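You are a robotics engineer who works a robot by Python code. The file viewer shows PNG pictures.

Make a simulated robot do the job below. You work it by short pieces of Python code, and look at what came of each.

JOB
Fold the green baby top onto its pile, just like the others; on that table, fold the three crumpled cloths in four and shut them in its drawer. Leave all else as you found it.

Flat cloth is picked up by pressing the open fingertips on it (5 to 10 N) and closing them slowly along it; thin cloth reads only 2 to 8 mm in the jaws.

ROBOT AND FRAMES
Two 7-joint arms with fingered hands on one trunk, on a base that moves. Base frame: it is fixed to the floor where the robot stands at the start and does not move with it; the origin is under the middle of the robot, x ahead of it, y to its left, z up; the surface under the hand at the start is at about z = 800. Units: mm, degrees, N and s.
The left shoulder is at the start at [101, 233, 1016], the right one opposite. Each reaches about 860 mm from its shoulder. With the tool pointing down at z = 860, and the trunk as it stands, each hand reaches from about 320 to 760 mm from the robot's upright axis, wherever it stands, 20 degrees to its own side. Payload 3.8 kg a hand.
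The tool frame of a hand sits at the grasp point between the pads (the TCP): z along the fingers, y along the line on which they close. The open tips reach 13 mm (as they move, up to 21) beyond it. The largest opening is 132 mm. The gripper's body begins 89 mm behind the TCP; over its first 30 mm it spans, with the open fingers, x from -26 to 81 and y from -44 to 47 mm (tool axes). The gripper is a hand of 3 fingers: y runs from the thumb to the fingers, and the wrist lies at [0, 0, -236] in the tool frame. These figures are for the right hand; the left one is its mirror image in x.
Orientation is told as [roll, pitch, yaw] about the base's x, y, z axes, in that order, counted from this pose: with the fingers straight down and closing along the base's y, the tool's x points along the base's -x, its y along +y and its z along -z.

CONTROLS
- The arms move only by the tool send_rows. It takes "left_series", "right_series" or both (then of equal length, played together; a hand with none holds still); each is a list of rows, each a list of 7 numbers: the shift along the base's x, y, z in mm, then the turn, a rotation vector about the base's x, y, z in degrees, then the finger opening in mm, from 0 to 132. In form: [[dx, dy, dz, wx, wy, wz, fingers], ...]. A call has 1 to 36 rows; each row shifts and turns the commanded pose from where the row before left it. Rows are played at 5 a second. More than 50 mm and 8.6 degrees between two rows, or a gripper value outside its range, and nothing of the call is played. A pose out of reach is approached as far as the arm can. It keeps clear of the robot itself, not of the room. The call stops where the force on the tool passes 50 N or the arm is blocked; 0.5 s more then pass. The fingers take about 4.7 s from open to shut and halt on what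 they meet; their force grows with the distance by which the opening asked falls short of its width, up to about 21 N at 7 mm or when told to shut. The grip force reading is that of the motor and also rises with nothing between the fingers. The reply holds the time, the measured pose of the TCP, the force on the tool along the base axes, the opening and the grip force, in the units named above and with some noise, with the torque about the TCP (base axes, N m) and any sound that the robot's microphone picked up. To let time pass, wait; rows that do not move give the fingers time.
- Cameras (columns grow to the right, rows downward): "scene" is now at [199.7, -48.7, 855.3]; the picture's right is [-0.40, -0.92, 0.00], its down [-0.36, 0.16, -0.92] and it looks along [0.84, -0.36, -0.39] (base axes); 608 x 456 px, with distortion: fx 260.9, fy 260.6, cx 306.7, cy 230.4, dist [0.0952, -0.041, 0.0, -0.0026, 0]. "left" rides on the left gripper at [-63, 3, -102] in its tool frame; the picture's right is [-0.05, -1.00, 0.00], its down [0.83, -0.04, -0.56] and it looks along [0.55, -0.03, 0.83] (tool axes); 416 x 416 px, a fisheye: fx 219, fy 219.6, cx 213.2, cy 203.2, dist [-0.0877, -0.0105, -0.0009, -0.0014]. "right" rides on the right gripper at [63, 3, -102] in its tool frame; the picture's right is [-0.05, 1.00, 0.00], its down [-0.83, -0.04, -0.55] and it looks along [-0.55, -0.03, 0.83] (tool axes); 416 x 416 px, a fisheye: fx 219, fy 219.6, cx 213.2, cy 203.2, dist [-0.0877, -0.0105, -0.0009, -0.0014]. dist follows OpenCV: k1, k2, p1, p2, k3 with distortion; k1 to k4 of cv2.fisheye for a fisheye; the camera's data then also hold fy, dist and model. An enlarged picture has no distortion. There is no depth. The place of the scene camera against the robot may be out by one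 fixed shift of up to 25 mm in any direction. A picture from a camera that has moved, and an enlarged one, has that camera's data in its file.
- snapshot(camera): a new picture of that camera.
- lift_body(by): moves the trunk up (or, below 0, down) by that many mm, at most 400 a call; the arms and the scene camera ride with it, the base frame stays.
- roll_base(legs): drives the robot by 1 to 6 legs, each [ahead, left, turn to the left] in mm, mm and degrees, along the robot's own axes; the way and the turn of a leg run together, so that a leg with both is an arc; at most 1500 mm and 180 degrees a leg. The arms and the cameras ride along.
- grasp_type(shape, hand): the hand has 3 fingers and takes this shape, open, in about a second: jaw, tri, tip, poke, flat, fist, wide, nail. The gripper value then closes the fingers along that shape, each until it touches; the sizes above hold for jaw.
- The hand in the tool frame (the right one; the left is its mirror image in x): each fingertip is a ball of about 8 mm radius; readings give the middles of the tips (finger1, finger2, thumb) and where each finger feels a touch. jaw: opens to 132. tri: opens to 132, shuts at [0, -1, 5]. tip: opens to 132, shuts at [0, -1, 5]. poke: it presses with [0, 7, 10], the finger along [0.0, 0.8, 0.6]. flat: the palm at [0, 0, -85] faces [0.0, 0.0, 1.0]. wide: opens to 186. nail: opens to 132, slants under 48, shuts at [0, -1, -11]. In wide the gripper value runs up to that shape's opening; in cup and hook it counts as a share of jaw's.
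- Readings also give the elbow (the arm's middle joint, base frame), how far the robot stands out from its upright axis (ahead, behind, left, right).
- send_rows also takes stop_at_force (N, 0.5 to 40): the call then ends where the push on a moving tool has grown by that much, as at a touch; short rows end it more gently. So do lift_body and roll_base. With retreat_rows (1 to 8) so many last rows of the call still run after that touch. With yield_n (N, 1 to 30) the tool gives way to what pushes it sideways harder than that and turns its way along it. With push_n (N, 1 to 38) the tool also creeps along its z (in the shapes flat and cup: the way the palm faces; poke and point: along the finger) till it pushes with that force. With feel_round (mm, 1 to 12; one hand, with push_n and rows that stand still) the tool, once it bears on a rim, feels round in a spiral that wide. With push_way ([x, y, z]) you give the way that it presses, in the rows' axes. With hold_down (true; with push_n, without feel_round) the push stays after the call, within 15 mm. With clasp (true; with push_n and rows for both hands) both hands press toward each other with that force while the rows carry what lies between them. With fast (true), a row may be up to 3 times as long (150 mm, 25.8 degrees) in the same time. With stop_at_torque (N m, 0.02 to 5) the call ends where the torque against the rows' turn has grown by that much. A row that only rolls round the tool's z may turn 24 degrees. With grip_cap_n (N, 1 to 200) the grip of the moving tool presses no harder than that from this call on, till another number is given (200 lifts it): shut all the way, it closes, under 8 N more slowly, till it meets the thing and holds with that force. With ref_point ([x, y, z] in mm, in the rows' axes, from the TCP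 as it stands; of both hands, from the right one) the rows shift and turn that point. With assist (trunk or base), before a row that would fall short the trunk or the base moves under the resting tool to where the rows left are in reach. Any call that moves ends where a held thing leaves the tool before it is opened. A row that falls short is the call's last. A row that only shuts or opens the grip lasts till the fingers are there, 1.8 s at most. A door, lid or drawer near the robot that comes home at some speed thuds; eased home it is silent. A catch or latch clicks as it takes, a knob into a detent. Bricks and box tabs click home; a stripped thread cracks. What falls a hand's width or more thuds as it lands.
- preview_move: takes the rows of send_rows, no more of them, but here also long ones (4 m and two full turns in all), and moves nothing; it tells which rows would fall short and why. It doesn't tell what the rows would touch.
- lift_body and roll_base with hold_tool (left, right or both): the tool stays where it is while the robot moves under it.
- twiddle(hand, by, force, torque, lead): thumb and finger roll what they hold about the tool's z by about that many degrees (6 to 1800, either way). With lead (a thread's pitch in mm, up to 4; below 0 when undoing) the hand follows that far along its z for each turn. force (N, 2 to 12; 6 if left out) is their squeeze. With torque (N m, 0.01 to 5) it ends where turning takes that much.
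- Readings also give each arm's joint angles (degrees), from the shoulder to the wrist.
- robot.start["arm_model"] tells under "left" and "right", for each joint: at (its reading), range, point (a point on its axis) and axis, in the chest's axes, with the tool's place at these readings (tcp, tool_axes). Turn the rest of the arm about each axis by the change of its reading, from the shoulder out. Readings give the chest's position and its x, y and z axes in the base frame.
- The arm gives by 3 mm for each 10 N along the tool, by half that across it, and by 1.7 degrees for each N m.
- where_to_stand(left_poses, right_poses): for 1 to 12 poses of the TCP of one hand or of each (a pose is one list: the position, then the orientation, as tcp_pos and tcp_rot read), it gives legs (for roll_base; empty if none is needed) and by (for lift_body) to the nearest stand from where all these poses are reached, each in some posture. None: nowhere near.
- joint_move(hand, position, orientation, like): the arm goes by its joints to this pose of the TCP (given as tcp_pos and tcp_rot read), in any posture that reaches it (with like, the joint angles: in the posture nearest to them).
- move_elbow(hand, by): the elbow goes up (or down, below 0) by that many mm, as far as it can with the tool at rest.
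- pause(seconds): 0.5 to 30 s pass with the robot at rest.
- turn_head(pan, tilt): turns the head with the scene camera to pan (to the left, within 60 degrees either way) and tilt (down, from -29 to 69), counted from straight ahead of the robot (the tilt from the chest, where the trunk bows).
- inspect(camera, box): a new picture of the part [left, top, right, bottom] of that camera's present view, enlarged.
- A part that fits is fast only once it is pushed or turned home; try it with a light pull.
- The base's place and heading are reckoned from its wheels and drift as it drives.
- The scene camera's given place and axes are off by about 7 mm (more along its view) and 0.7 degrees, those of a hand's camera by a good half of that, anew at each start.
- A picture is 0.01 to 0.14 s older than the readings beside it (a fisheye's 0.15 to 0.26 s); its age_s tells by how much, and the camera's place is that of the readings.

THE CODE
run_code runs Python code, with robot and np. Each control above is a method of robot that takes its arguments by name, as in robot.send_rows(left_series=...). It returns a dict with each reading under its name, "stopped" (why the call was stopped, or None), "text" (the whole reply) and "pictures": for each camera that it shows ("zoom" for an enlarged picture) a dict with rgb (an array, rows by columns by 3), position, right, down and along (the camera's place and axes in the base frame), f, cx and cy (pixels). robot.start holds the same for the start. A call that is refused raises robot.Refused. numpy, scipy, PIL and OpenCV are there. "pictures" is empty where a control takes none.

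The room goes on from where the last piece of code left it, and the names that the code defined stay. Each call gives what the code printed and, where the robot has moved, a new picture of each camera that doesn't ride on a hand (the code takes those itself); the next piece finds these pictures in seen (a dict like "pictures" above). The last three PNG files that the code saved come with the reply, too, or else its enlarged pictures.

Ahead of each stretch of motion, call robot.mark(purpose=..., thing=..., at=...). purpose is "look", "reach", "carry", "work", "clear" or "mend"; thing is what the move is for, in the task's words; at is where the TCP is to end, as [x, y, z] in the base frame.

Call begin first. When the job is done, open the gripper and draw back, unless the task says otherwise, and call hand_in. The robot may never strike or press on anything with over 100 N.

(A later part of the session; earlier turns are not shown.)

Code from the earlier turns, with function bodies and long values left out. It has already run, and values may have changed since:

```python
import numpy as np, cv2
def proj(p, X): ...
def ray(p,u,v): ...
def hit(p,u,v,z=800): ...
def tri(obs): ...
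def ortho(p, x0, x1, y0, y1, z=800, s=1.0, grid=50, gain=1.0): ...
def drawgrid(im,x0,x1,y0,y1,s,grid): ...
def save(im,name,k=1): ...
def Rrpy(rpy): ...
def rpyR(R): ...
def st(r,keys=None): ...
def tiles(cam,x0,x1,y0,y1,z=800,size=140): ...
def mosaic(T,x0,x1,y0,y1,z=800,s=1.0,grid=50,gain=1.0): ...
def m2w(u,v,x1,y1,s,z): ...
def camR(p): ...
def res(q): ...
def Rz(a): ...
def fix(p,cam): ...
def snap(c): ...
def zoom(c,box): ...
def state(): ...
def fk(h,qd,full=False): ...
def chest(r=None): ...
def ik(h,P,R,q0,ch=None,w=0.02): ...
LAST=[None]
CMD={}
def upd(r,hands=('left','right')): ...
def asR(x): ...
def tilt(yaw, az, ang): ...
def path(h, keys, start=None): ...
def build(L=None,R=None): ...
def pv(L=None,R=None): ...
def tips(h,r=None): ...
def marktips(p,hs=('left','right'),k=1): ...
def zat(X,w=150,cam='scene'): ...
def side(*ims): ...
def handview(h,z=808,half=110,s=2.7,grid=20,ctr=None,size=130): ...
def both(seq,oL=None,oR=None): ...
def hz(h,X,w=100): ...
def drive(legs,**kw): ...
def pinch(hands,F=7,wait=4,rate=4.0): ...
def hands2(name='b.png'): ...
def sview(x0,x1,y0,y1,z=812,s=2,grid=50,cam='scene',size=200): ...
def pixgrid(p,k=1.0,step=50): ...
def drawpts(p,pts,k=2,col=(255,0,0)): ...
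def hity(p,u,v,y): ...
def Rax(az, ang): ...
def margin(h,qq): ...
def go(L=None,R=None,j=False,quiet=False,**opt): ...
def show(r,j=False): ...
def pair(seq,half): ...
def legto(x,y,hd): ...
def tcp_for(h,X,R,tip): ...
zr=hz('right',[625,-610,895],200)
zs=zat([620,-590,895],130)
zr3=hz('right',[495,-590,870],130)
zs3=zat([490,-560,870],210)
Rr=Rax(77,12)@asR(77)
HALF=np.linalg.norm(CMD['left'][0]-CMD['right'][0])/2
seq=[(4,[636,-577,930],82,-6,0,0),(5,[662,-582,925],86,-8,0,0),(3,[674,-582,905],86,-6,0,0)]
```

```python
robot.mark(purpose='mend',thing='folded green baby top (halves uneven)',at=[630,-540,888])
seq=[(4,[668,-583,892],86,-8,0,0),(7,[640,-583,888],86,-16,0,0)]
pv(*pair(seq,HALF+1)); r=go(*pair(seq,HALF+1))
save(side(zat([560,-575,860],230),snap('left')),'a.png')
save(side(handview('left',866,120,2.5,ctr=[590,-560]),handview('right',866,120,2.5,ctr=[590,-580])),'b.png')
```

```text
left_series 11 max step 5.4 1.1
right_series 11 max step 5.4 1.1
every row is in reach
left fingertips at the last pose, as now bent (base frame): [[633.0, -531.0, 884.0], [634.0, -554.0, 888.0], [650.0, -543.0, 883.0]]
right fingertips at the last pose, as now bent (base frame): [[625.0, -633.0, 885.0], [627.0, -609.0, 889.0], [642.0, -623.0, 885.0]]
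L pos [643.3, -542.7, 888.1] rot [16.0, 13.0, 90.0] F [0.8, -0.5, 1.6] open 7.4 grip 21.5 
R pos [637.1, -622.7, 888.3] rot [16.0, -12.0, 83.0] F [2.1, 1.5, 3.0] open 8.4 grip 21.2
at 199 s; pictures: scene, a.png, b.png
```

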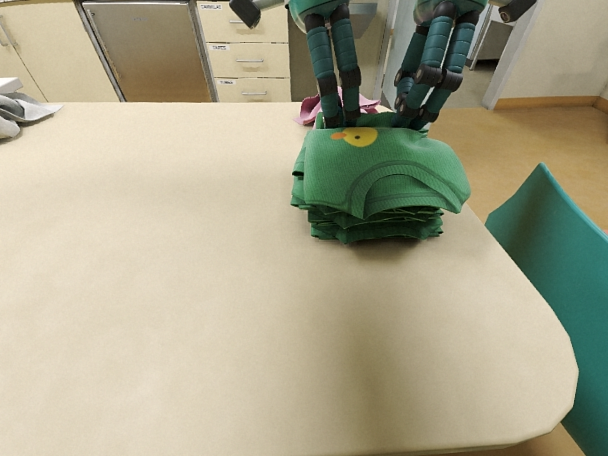

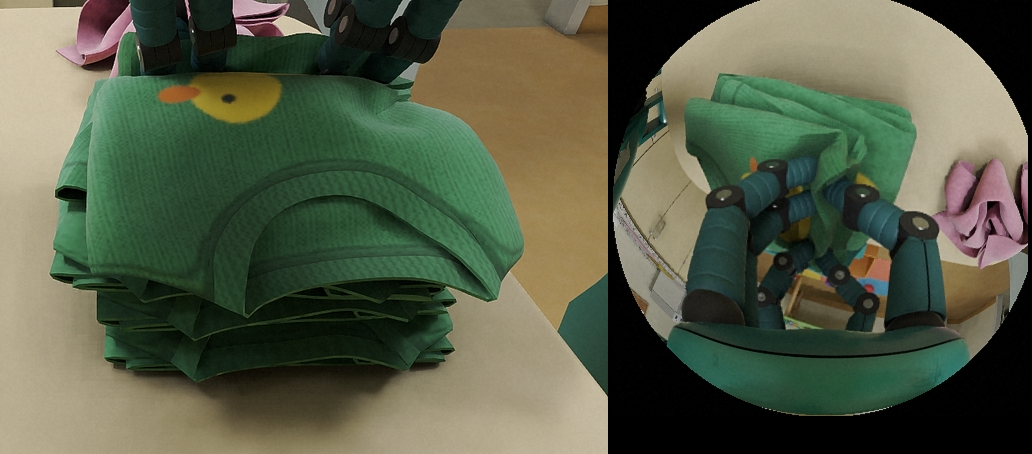

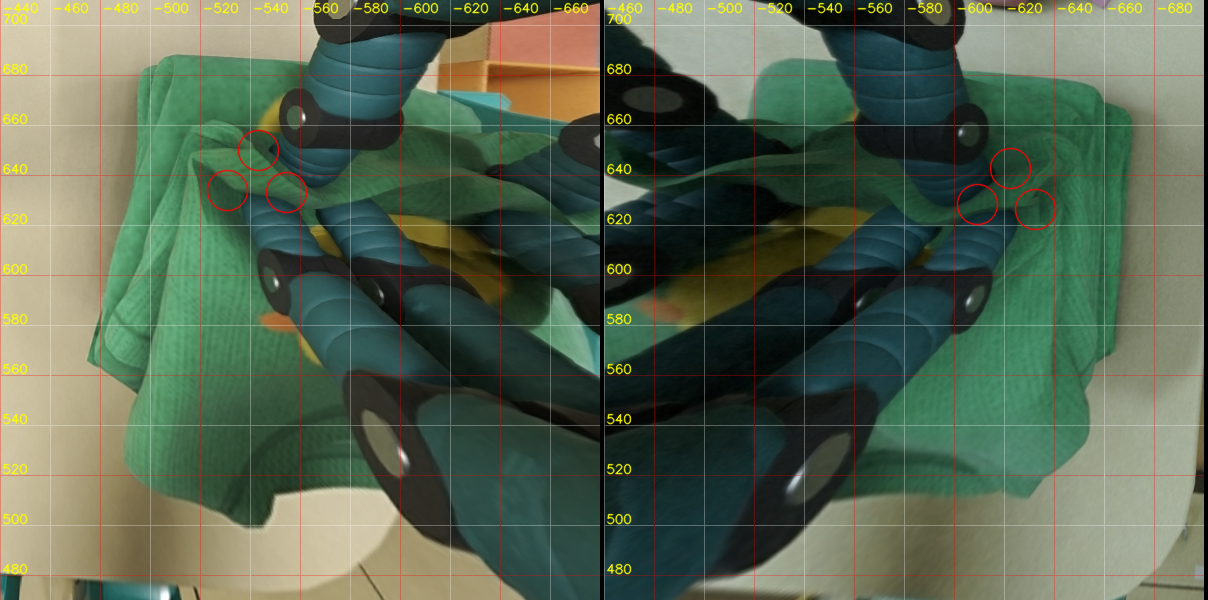

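```python
robot.mark(purpose='clear',thing='folded green baby top',at=[670,-520,960])
seq=[(4,[658,-583,897],86,-12,0,0),(5,[670,-583,899],86,-6,0,26),(4,[688,-584,905],86,0,0,28)]
kL,kR=pair(seq,HALF+1)
kL+=[(6,[640,-480,985],Rax(-94,13)@asR(86),40)]; kR+=[(6,[650,-650,985],Rax(86,12)@asR(86),40)]
pv(kL,kR); r=go(kL,kR)
save(side(zat([570,-575,870],230),hz('left',[590,-540,875],200)),'a.png')
save(side(handview('left',885,130,2.3,ctr=[600,-570]),handview('right',885,130,2.3,ctr=[600,-570])),'b.png')
```

```text
left_series 19 max step 29.9 1.5
right_series 19 max step 23.5 1.5
every row is in reach
left fingertips at the last pose, as now bent (base frame): [[631.0, -468.0, 978.0], [630.0, -491.0, 983.0], [648.0, -480.0, 983.0]]
right fingertips at the last pose, as now bent (base frame): [[640.0, -660.0, 978.0], [640.0, -637.0, 983.0], [655.0, -650.0, 983.0]]
L pos [639.6, -479.6, 984.8] rot [0.0, 13.0, 86.0] F [-0.8, 0.3, -0.5] open 38.0 grip 0.1 
R pos [649.6, -650.4, 984.4] rot [0.0, -12.0, 86.0] F [0.7, -0.2, 0.4] open 39.7 grip 0.0
at 203 s; pictures: scene, a.png, b.png
```

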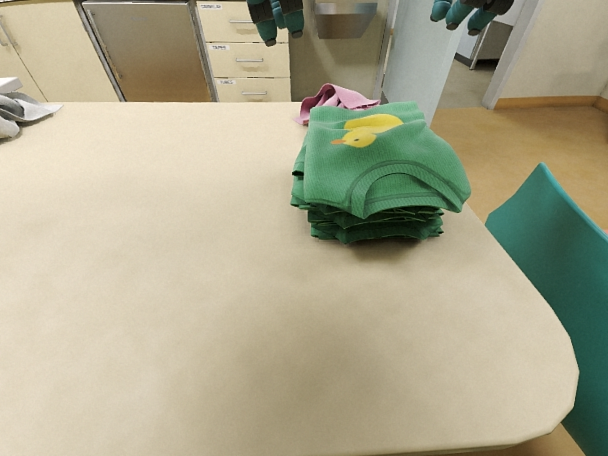

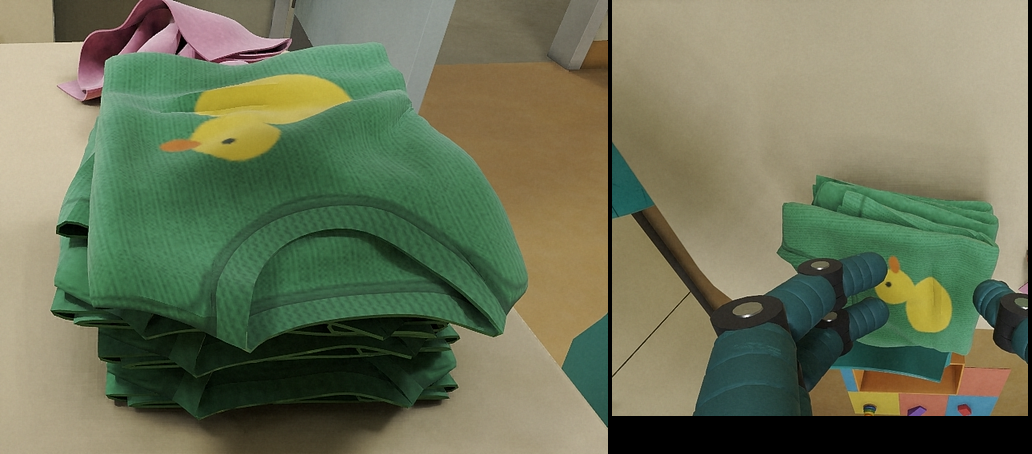

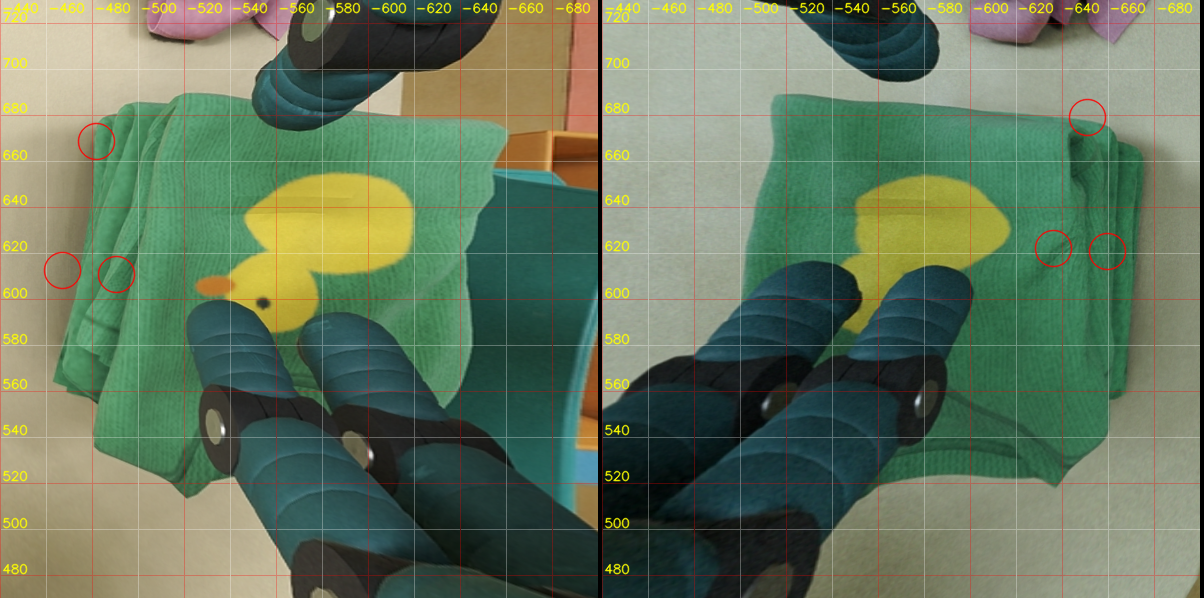

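```python
zs=zat([570,-575,870],230); zl=hz('left',[590,-550,875],130); zr=hz('right',[590,-600,875],130)
save(pixgrid(zs,1.6),'a.png'); save(side(pixgrid(zl,1.5),pixgrid(zr,1.5)),'b.png')
```

```text
at 203 s; pictures: a.png, b.png
```

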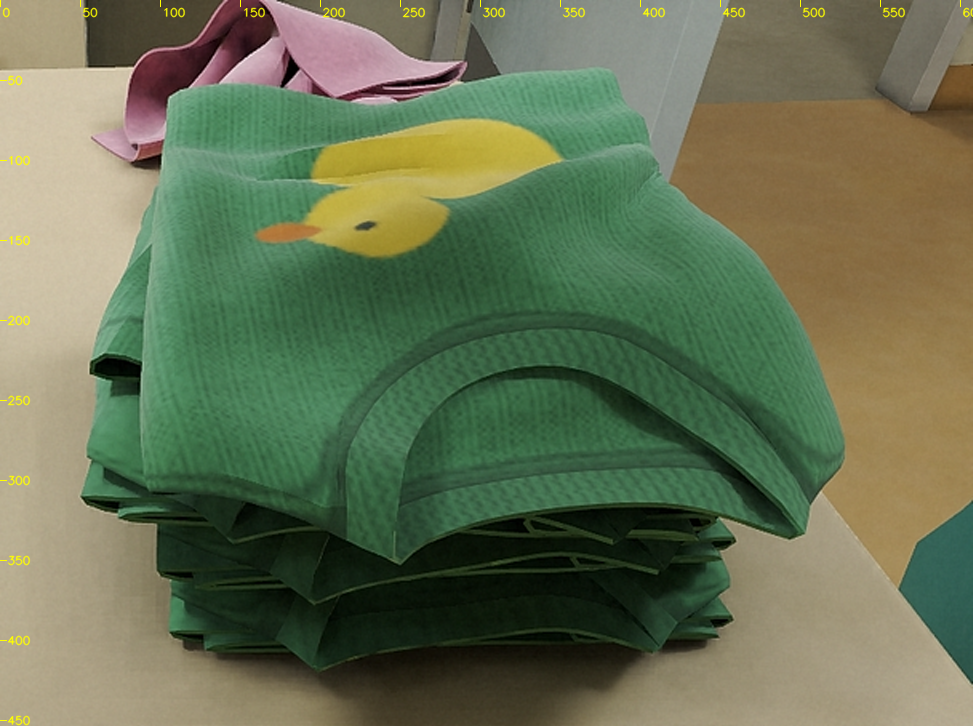

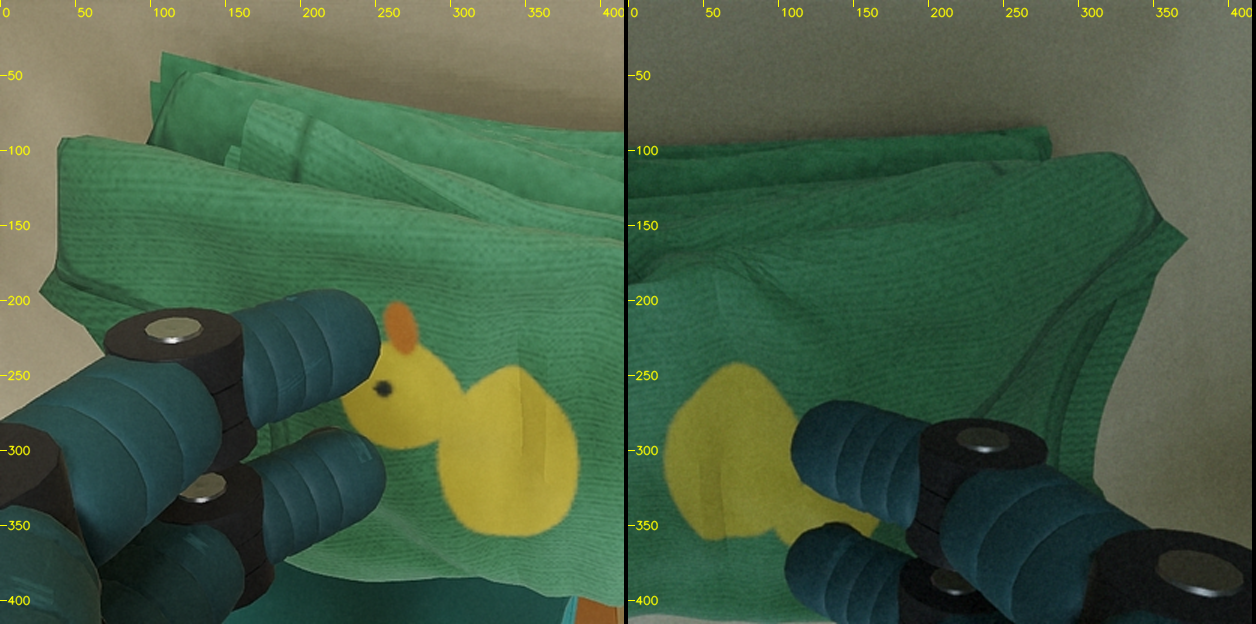

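```python
def T(n,*o):
    X,e=tri(list(o)); print(n,np.round(X,1),e); return X
T('eye',(zs,229,141),(zl,256,259)); T('beak',(zs,159,146),(zl,264,201)); T('collarL',(zs,249,350),(zl,27,194)); T('shoulderL',(zs,92,303),(zl,40,93))
T('hemL',(zs,57,227),(zl,168,68)); T('item3 hemL',(zs,51,311),(zl,108,35)); T('item3 shoulderL',(zs,55,283),(zl,125,49)); T('collarR',(zs,498,335),(zr,373,158)); T('shoulderR',(zs,527,283),(zr,328,103))
T('duck body right',(zs,349,100),(zr,73,242),(zl,340,356))
```

```text
eye [ 600.1 -547.8  892. ] [0.6, 0.6]
beak [ 606.2 -521.6  888.8] [0.8, 0.8]
collarL [ 504.  -530.4  870.4] [0.5, 0.5]
shoulderL [ 529.4 -484.9  874.5] [1.3, 1.3]
hemL [ 576.8 -477.5  873.9] [0.7, 0.7]
item3 hemL [ 551.5 -472.7  854.6] [1.4, 1.4]
item3 shoulderL [ 559.  -475.1  861.6] [1.3, 1.3]
collarR [ 505.5 -623.   862.1] [4.3, 4.3]
shoulderR [ 530.8 -648.1  862.8] [3.7, 3.7]
duck body right [ 632.4 -614.7  888.1] [4.5, 4.7, 0.7]
at 203 s; pictures: none, as the robot has not moved
```

```python
robot.mark(purpose='reach',thing='purple cloth',at=[500,-30,985])
r=drive([legto(0,-30,-3.5)])
save(side(sview(380,700,-120,200,806,2,20),handview('left',810,160,2,ctr=[540,40])),'a.png')
save(side(zat([520,40,820],200),hz('right',[520,40,820],130)),'b.png')
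```

```text
L pos [508.6, -13.9, 984.5] rot [0.0, 13.0, 91.0] F [-0.6, -0.1, -0.7] open 38.0 grip 0.0 
R pos [532.7, -182.6, 984.5] rot [0.0, -12.0, 91.0] F [0.6, 0.1, 0.0] open 39.7 grip 0.0 
base [-0.6, -29.0, -3.1] [610.0, 280.0, 410.0, 430.0]
at 207 s; pictures: scene, a.png, b.png
```

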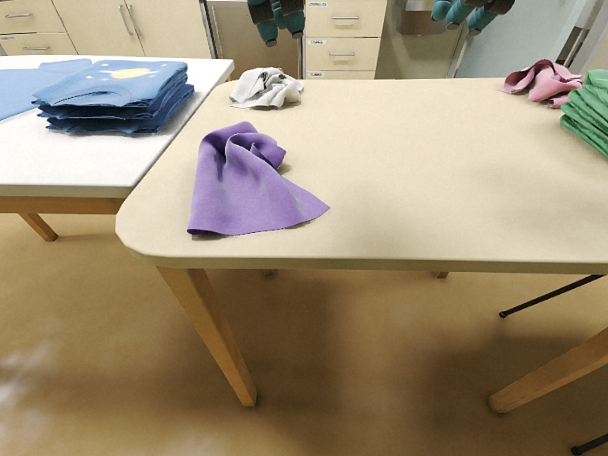

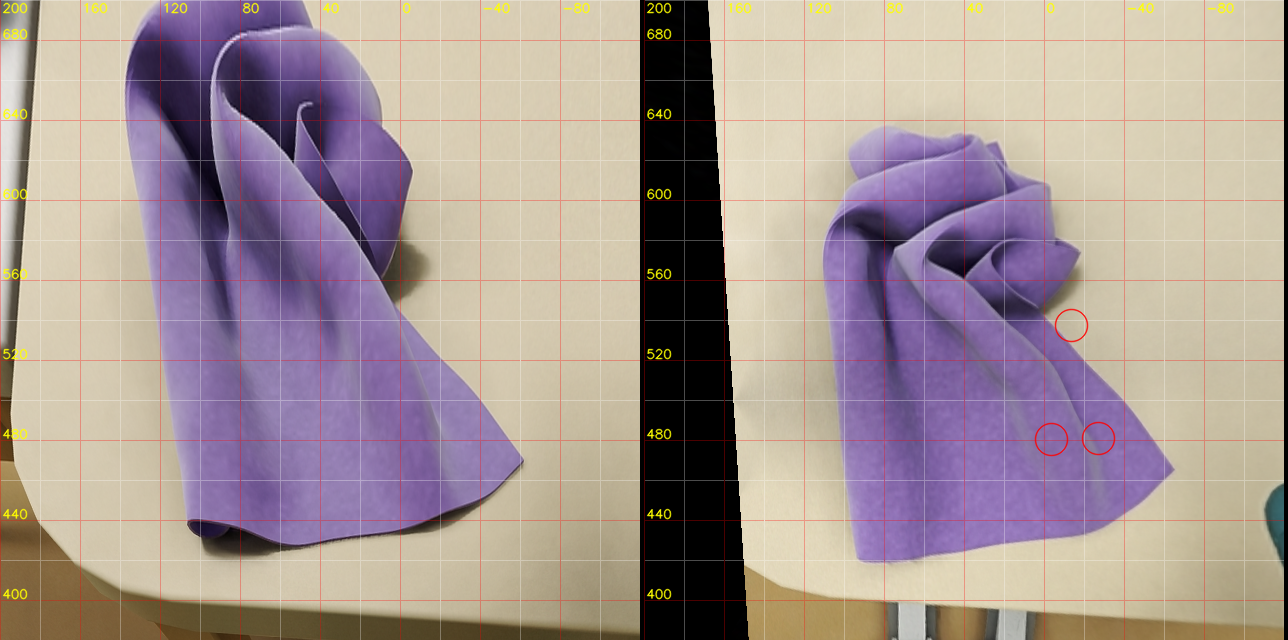

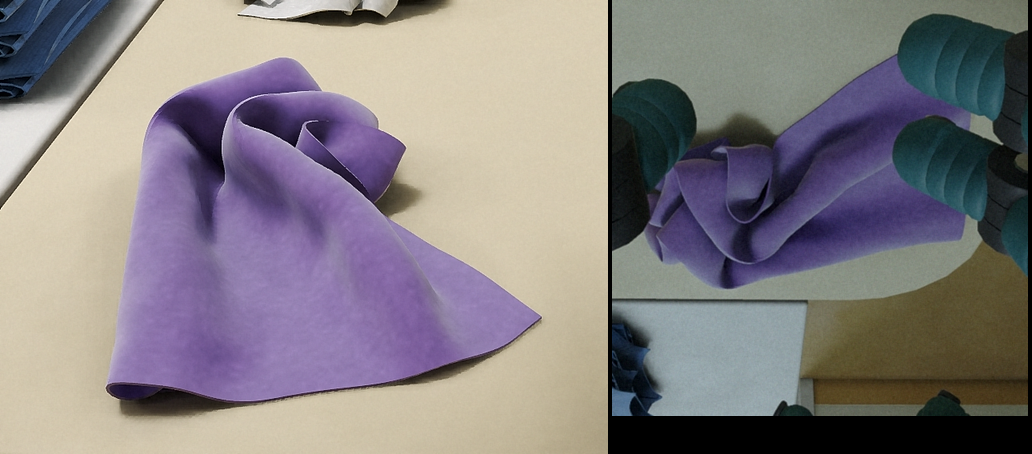

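```python
def dirv(a): return np.array([np.cos(np.radians(a)),np.sin(np.radians(a))])
C1=np.array([467,-65.]); G=C1+20*dirv(133)+6*dirv(41)
robot.mark(purpose='reach',thing='purple cloth (free corner)',at=[*G,814])
kR=[(8,[G[0]+5,G[1]-15,880],133,24),(3,[*G,838],133,22)]
kL=[(11,[500,190,1000],Rax(-90,25)@asR(90),40)]
pv(kL,kR); r=go(kL,kR)
save(handview('right',804,60,5,size=150),'a.png')
```

```text
left_series 11 max step 23.2 1.1
right_series 11 max step 28.4 5.5
every row is in reach
left fingertips at the last pose, as now bent (base frame): [[472.0, 199.0, 991.0], [472.0, 178.0, 1002.0], [529.0, 189.0, 998.0]]
right fingertips at the last pose, as now bent (base frame): [[445.0, -74.0, 834.0], [429.0, -56.0, 834.0], [479.0, -26.0, 835.0]]
L pos [499.5, 191.1, 1001.8] rot [-0.0, 25.0, 90.0] F [-0.7, 0.6, -0.8] open 38.0 grip 0.1 
R pos [457.6, -45.5, 839.8] rot [-0.0, 0.0, 133.0] F [0.4, 0.3, 0.3] open 23.6 grip 0.1
at 210 s; pictures: scene, a.png
```

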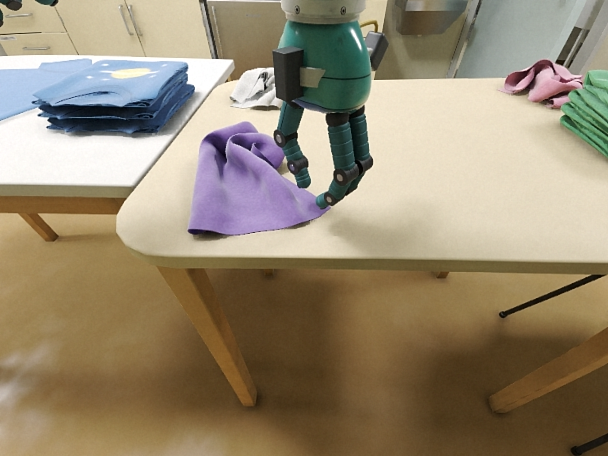

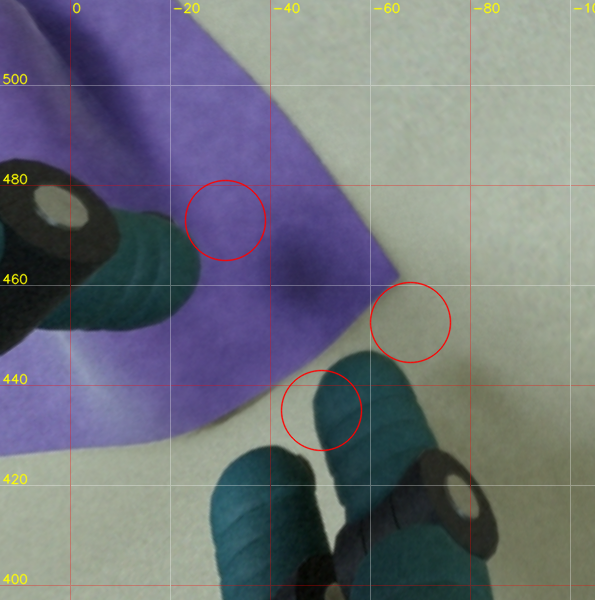

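```python
G=CMD['right'][0][:2]-3*dirv(41)+3*dirv(133)
robot.mark(purpose='work',thing='purple cloth (pinch the corner)',at=[*G,813])
go(None,[(4,[*G,819],None,None)],quiet=True)
r=pinch(['right'],F=6,wait=3)
save(side(zoom('right',[130,90,290,250]),zat([*G,815],110)),'b.png')
```

```text
L pos [499.2, 190.8, 1001.5] rot [-0.0, 25.0, 90.0] F [-0.7, 0.3, -0.5] open 38.0 grip 0.1 
R pos [453.8, -44.9, 811.6] rot [-0.0, 0.0, 133.0] F [0.2, -0.4, 5.3] open 5.7 grip 20.6 
   ['right_touch: [[7.9, 5.3, 12.6], [-13.2, 3.0, 11.5], -]']
at 215 s; pictures: scene, b.png
```

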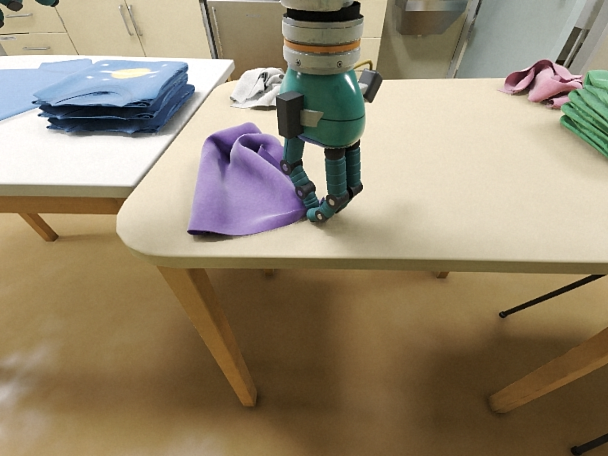

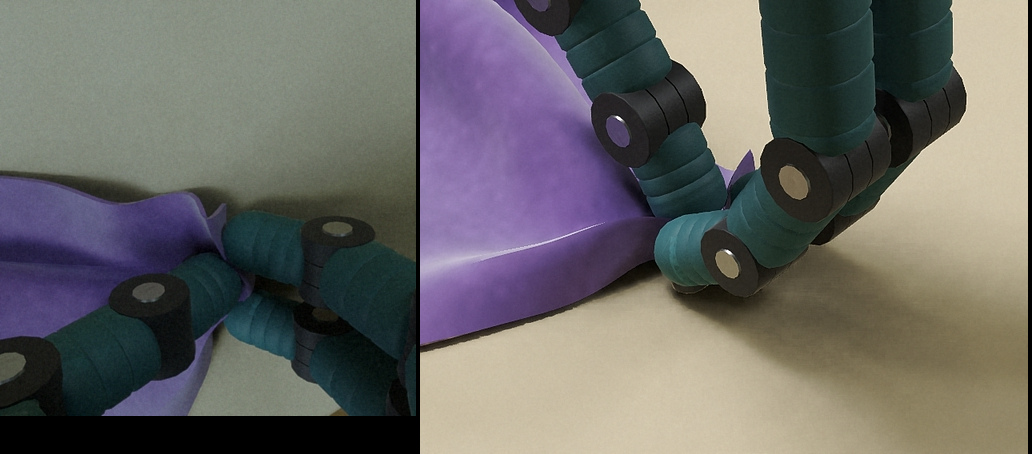

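```python
robot.mark(purpose='work',thing='purple cloth (lift to let it hang open)',at=[490,-80,1150])
kR=[(4,[462,-45,880],128,0),(10,[490,-80,1150],Rax(60,30)@asR(100),0)]
pv(None,kR); r=go(None,kR,j=True)
save(side(snap('left'),snap('right')),'b.png',1.5)
```

```text
right_series 14 max step 34.0 4.1
every row is in reach
right fingertips at the last pose, as now bent (base frame): [[486.0, -91.0, 1138.0], [481.0, -69.0, 1147.0], [495.0, -80.0, 1148.0]]
L pos [499.6, 191.0, 1001.4] rot [-0.0, 25.0, 90.0] F [-0.5, 0.4, -0.4] open 38.0 grip 0.0 q [74, 74, -60, 92, -68, 76, 36]
R pos [488.5, -80.4, 1148.1] rot [-20.0, -22.0, 104.0] F [0.4, 0.2, 0.0] open 5.3 grip 20.6 q [94, 51, -52, 97, -83, 80, 55]
at 220 s; pictures: scene, b.png
```

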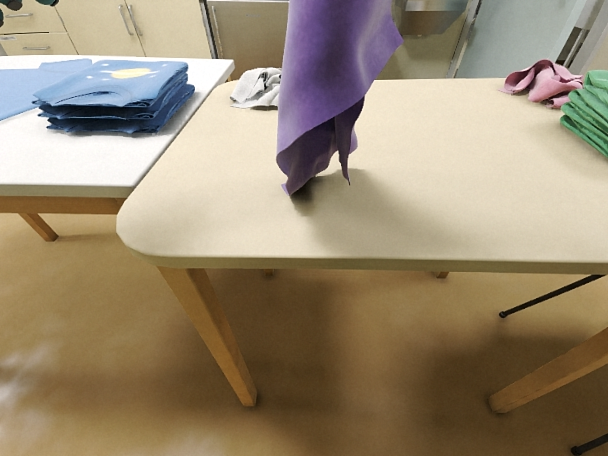

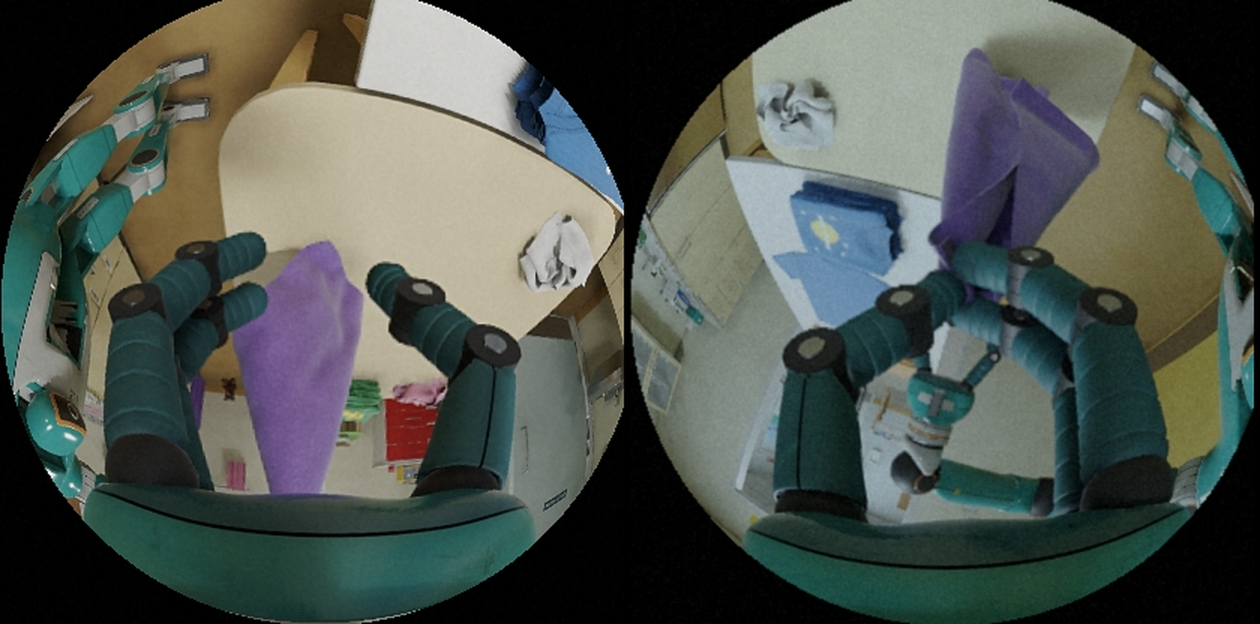

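```python
zs=zoom('scene',[210,0,470,195]); zr=zoom('right',[180,10,340,170]); zl=zoom('left',[110,140,290,320])
save(pixgrid(zs,1.6),'a.png'); save(side(pixgrid(zr,1.5),pixgrid(zl,1.5)),'b.png')
```

```text
at 222 s; pictures: a.png, b.png
```

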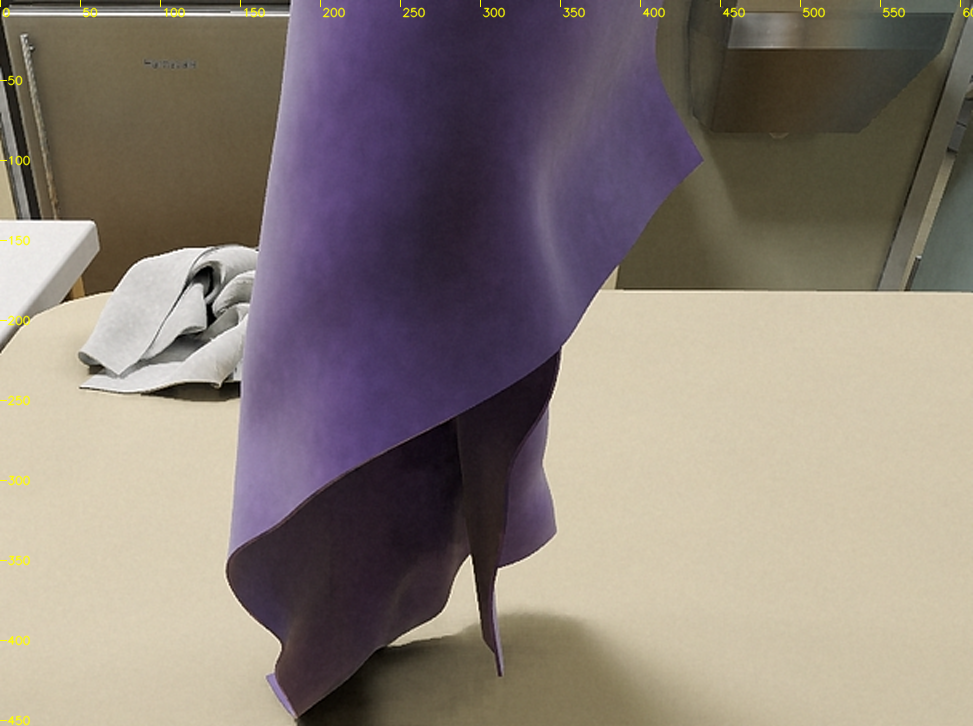

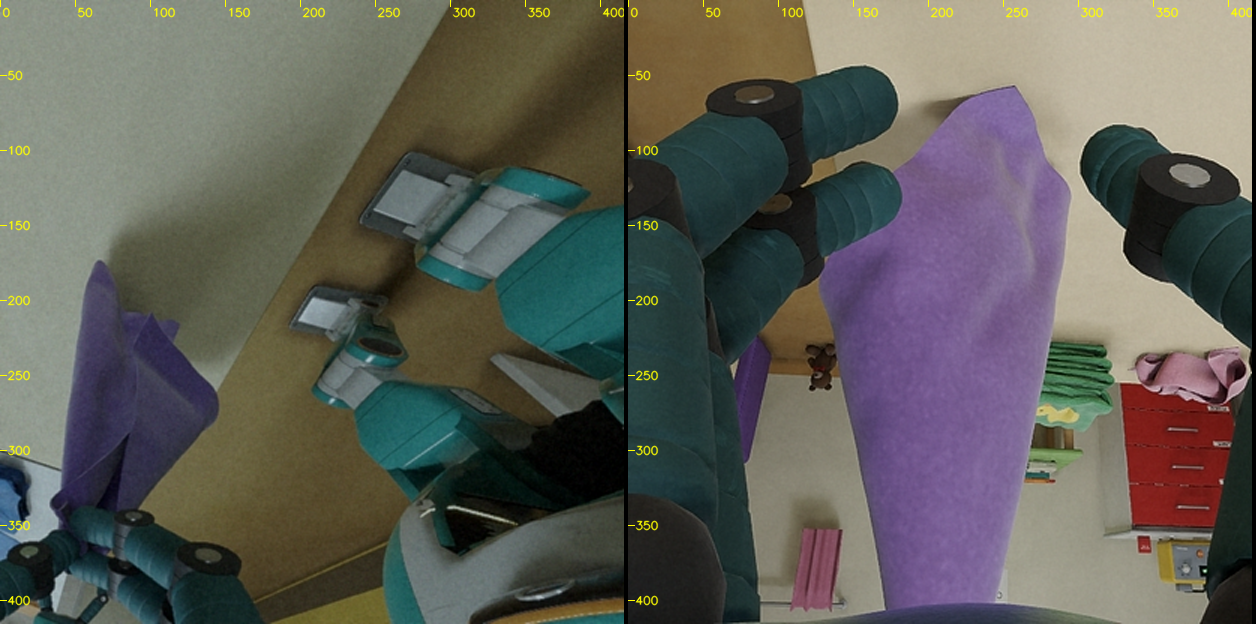

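```python
def epi(pa,uv,pb,k=2.0,rng=(150,600,25),im=None,col=(255,0,0)):
    if im is None: im=cv2.resize(pb['rgb'],None,fx=k,fy=k,interpolation=cv2.INTER_CUBIC)
    D=ray(pa,*uv)
    for d in np.arange(*rng):
        X=pa['position']+d*D; u=(proj(pb,X)+.5)*k-.5
        if abs(u).max()<5000:
            cv2.circle(im,(int(u[0]),int(u[1])),1,col,-1)
            if d%50==0: cv2.putText(im,str(int(d)),(int(u[0])+3,int(u[1])-3),0,0.38,col,1,cv2.LINE_AA)
    return im
def bright(p,g=1.7):
    p=dict(p); p['rgb']=np.clip(255*(p['rgb']/255.)**0.8*g/1.2,0,255).astype(np.uint8); return p
zr=zat([480,-70,950],100,'right')
im=epi(zs,(439,99),bright(zr),2.2,(150,500,10)); im=epi(zs,(312,422),zr,2.2,(200,500,10),im,(255,255,0))
save(im,'a.png')
for uv in [(439,99),(312,422),(185,447)]:
    print([np.round(zs['position']+d*ray(zs,*uv)) for d in (250,300,350)])
```

```text
[array([449., -97., 977.]), array([ 496., -113.,  968.]), array([ 542., -129.,  960.])]
[array([417., -61., 877.]), array([457., -70., 849.]), array([498., -79., 821.])]
[array([416., -11., 868.]), array([456., -10., 838.]), array([495.,  -9., 808.])]
at 222 s; pictures: a.png
```

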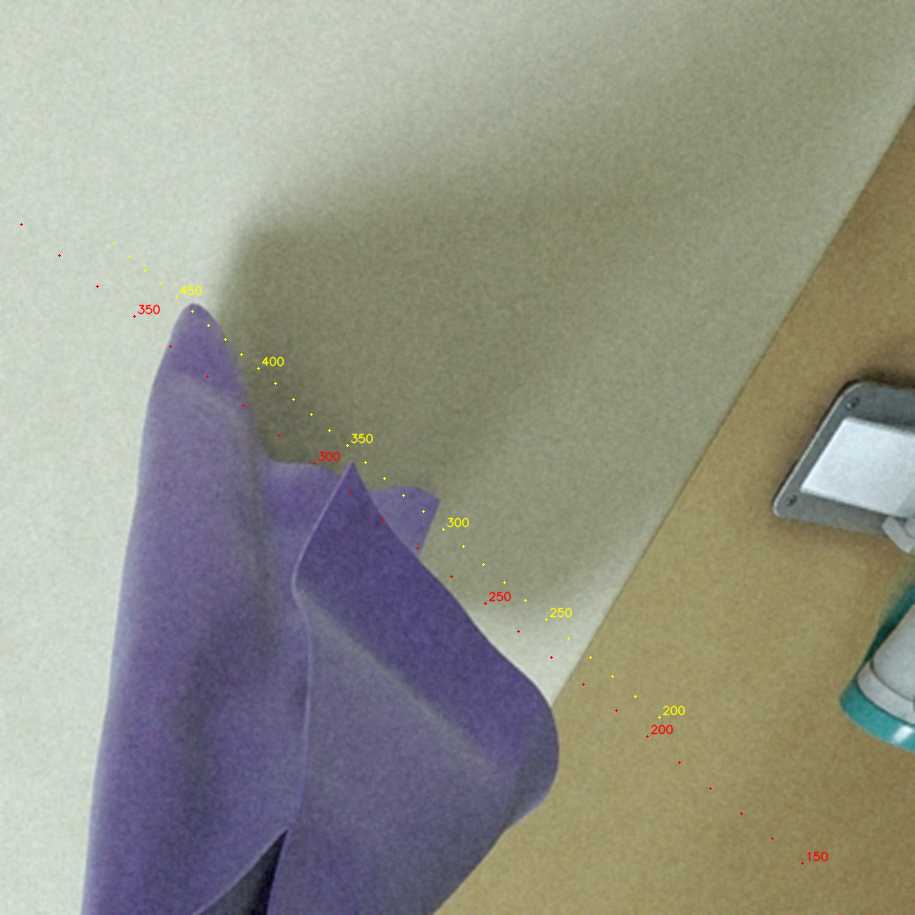

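```python
robot.mark(purpose='work',thing='purple cloth (turn its next corner to the left hand)',at=[490,-100,1172])
LN=Rax(60,30)
kR=[(11,[490,-90,1172],LN@asR(185),0),(11,[490,-100,1172],LN@asR(270),0)]
kL=[(22,[488,70,1040],Rax(-90,58)@asR(90),40)]
pv(kL,kR); r=go(kL,kR,j=True)
r=robot.pause(seconds=1.0)
zs=zoom('scene',[210,0,470,195]); zl=zoom('left',[110,70,320,280]); zr=zat([480,-90,980],130,'right')
save(pixgrid(zs,1.5),'a.png'); save(side(pixgrid(zl,1.5),pixgrid(bright(zr),1.5)),'b.png')
```

```text
left_series 22 max step 7.2 1.5
right_series 22 max step 3.4 7.7
every row is in reach
left fingertips at the last pose, as now bent (base frame): [[460.0, 71.0, 1028.0], [460.0, 59.0, 1048.0], [517.0, 66.0, 1039.0]]
right fingertips at the last pose, as now bent (base frame): [[498.0, -89.0, 1175.0], [497.0, -110.0, 1164.0], [486.0, -100.0, 1169.0]]
L pos [487.8, 69.7, 1041.4] rot [0.0, 58.0, 90.0] F [-0.9, -0.1, -1.1] open 38.0 grip 0.1 q [61, 68, -48, 96, -50, 58, 30]
R pos [490.4, -100.8, 1171.1] rot [16.0, 26.0, -86.0] F [0.3, 0.0, 0.1] open 4.6 grip 21.4 q [91, 50, -45, 95, -84, 87, -117]
at 228 s; pictures: scene, a.png, b.png
```

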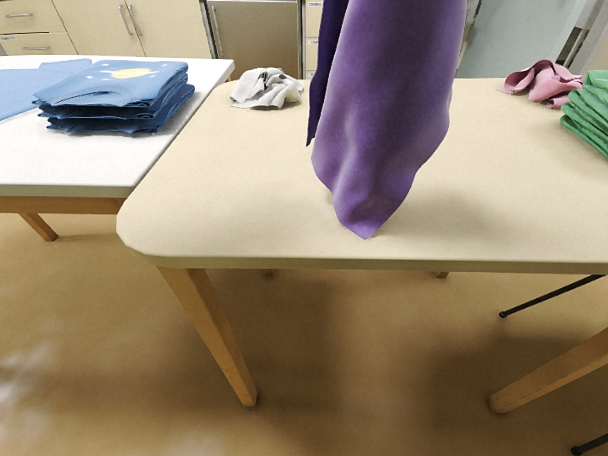

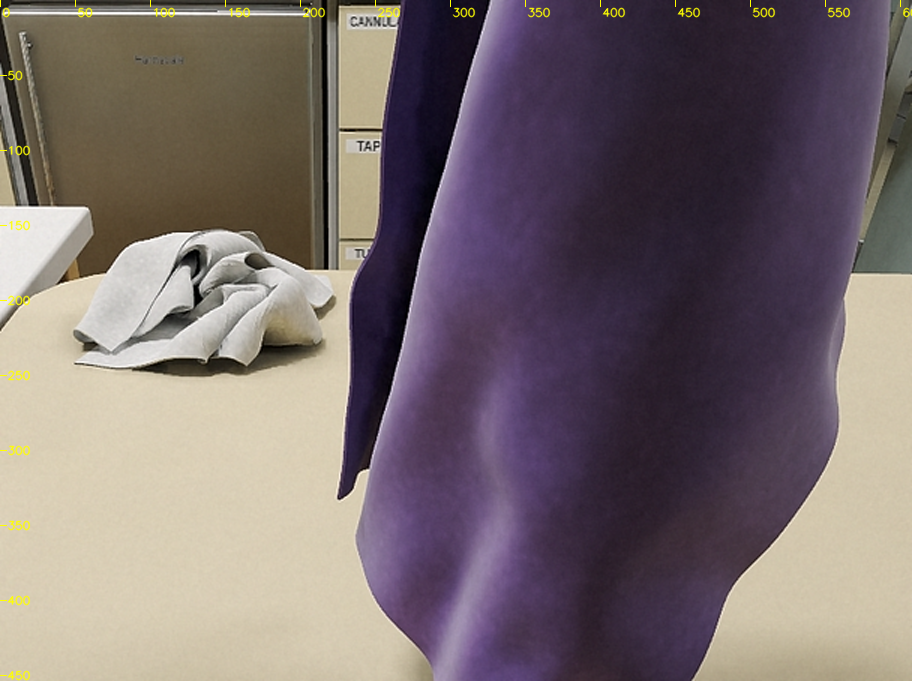

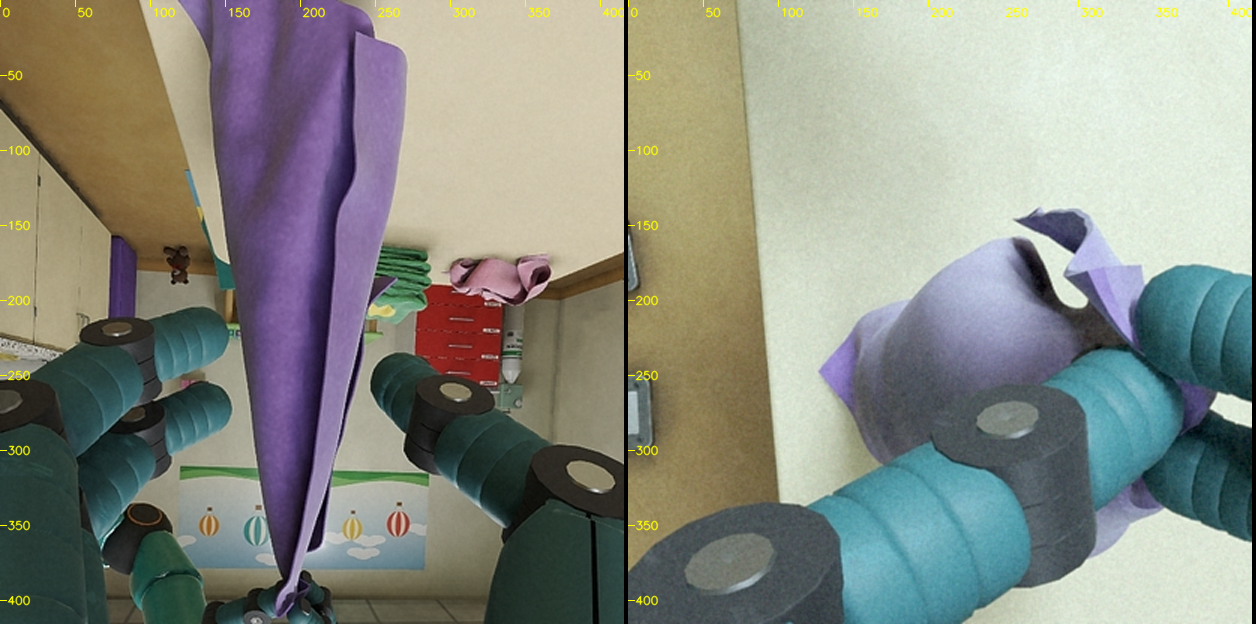

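```python
X3=T('C3',(zs,225,332),(zl,238,21),(zr,258,146)); T('C3 lr',(zl,238,21),(zr,258,146)); T('C3 ls',(zl,238,21),(zs,225,332))
T('kink',(zs,234,193),(zl,226,137)); T('C2',(zl,264,186),(zr,343,177))
zl=zat(X3+[0,0,15],80,'left'); zr=zat(X3,50,'right'); zs=zat(X3+[0,0,15],70)
save(side(pixgrid(zl,1),pixgrid(bright(zr),1),pixgrid(zs,0.9)),'a.png')
print(zl['position'],zr['position'])
```

```text
C3 [509.1 -34.8 868.1] [2.9, 0.6, 2.9]
C3 lr [509.1 -37.5 865.8] [0.3, 0.3]
C3 ls [508.1 -32.1 869.7] [0.3, 0.3]
kink [502.6 -37.9 941.5] [6.9, 6.9]
C2 [541.  -70.5 974.1] [0.1, 0.1]
[ 483.57214458  190.68530725 1043.7767413 ] [ 464.41746188  -88.36622496 1285.73952942]
at 228 s; pictures: a.png
```

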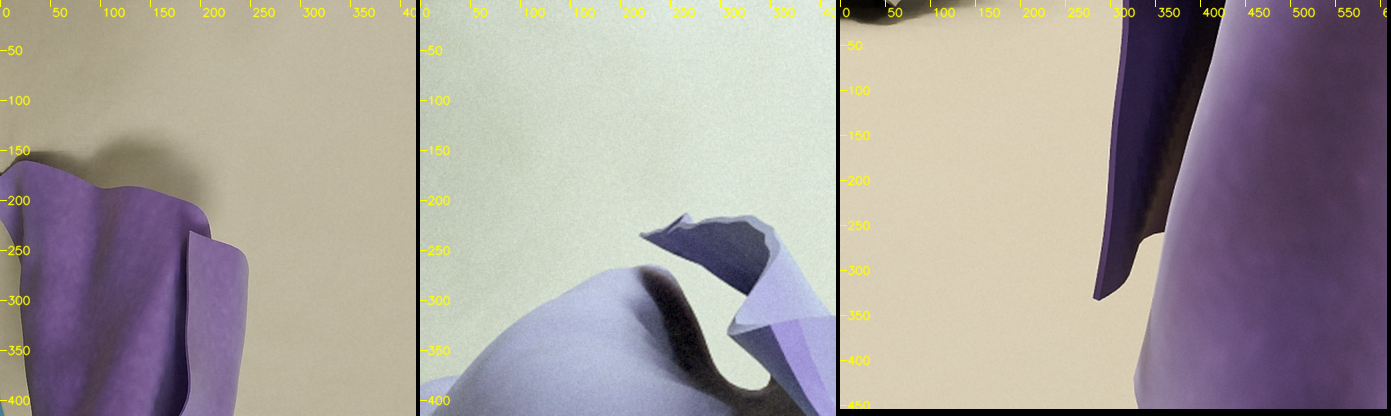

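```python
al=-25; Rg=Rax(al,62)@asR(al+180); a_=Rg[:,2]; print(a_.round(2),Rg[:,1].round(2),Rg[:,0].round(2))
Pe=np.array([522,-33,920.])
robot.mark(purpose='reach',thing='purple cloth (second corner)',at=[522,-33,890])
kL=[(6,[455,45,990],Rax(-55,60)@asR(125),32),(6,Pe-62*a_,Rg,28)]
pv(kL); r=go(kL,None,j=True); print(tips('left').round(0))
zl=zoom('left',[110,70,320,280]); zr=zat([500,-40,900],80,'right'); zs=zat([490,-30,915],170)
save(side(pixgrid(zl,1.2),pixgrid(marktips(bright(zr),['left']),1.2) if False else marktips(bright(zr),['left'],1.2)),'a.png'); save(marktips(zs,['left'],1.3),'b.png')
```

```text
[ 0.8  -0.37 -0.47] [-0.42 -0.91 -0.  ] [ 0.43 -0.2   0.88]
left_series 12 max step 14.3 5.8
left hand would fall short: row 11, 12 (row 11: joint 5 at its end (1 is at the shoulder); short by 10.0 mm and 4.0 degrees; another posture of the arm reaches the last pose; with assist the robot looks for a place from which the rows are in reach)
left fingertips at the last pose, as now bent (base frame): [[460.0, -35.0, 935.0], [469.0, -40.0, 957.0], [488.0, 15.0, 947.0]]
L pos [463.0, 9.9, 959.9] rot [-0.0, 61.0, 146.0] F [-0.3, -0.5, -1.3] open 28.7 grip 0.1 q [32, 41, -37, 133, -164, 66, 129]
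R pos [490.4, -100.5, 1171.2] rot [16.0, 26.0, -86.0] F [0.7, 0.3, -0.1] open 4.6 grip 21.2 q [91, 50, -45, 95, -84, 87, -117]
   ['left hand out of reach, approached as far as the arm can: row 11 (row 11: joint 5 at its end (1 is at the shoulder); short by 10.0 mm and 4.0 degrees)']
[[450.  -8. 947.]
 [460. -14. 969.]
 [479.  28. 958.]]
at 232 s; pictures: scene, a.png, b.png
```

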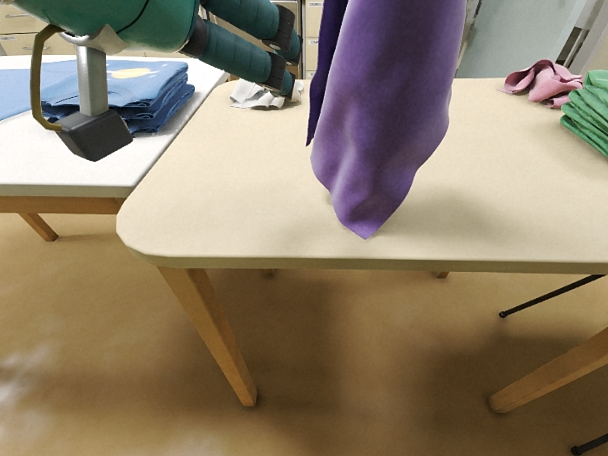

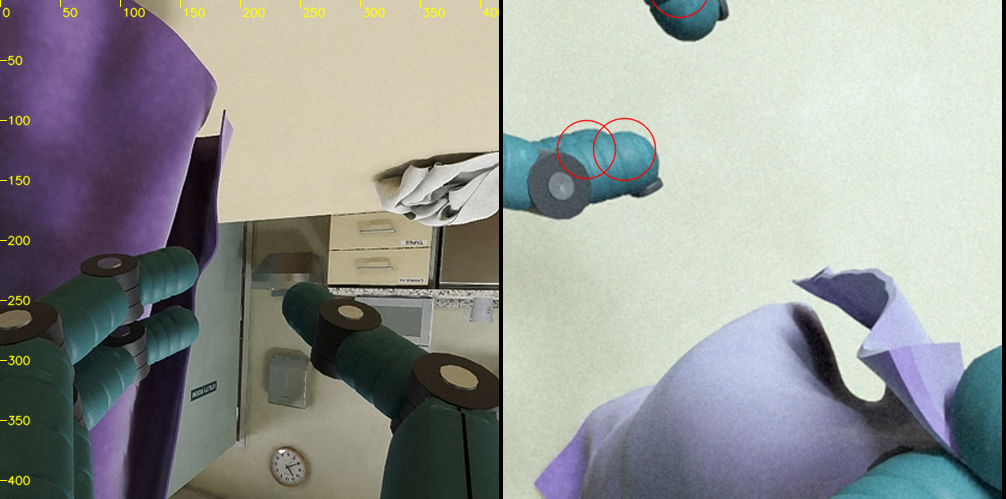

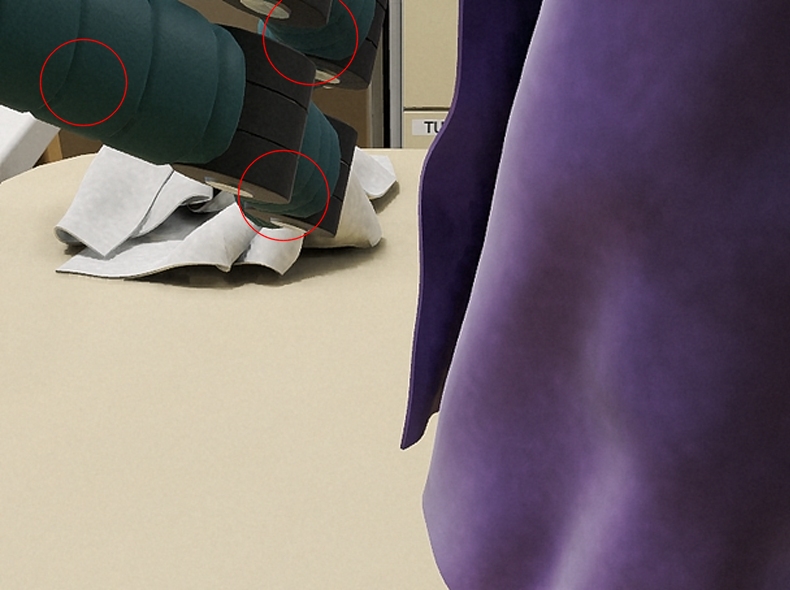

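```python
_go=go
def go(L=None,R=None,force=False,**kw):
    if not force and 'push_n' not in kw:
        k,end,n=build(L,R)
        if n<=36:
            t=robot.preview_move(**k)['text']
            if 'fall short' in t: print('NOT MOVED:',t.split('\nleft fingertips')[0].split('\nright fingertips')[0]); raise RuntimeError('short')
    return _go(L,R,**kw)
q0=np.array(LAST[0]['left_joint angles'])
for al,P in [(-25,[592,-33,890]),(-34,[592,-33,890]),(-50,[560,-55,890]),(-50,[590,-55,890])]:
    qq,e,el=ik('left',P,Rax(al,62)@asR(al+180),q0); print(al,P,np.round(qq),round(e,1),np.round(el))
```

```text
-25 [592, -33, 890] [  48.   33.  -47.   98. -161.   51.  133.] 27.3 [262. 322. 989.]
-34 [592, -33, 890] [  37.   23.  -32.   98. -161.   48.  110.] 0.1 [215. 292. 933.]
-50 [560, -55, 890] [  46.   38.  -49.   98. -141.   34.  107.] 0.0 [252. 348. 995.]
-50 [590, -55, 890] [  49.   36.  -48.   91. -134.   31.  100.] 0.0 [ 265.  335. 1002.]
at 232 s; pictures: none, as the robot has not moved
```

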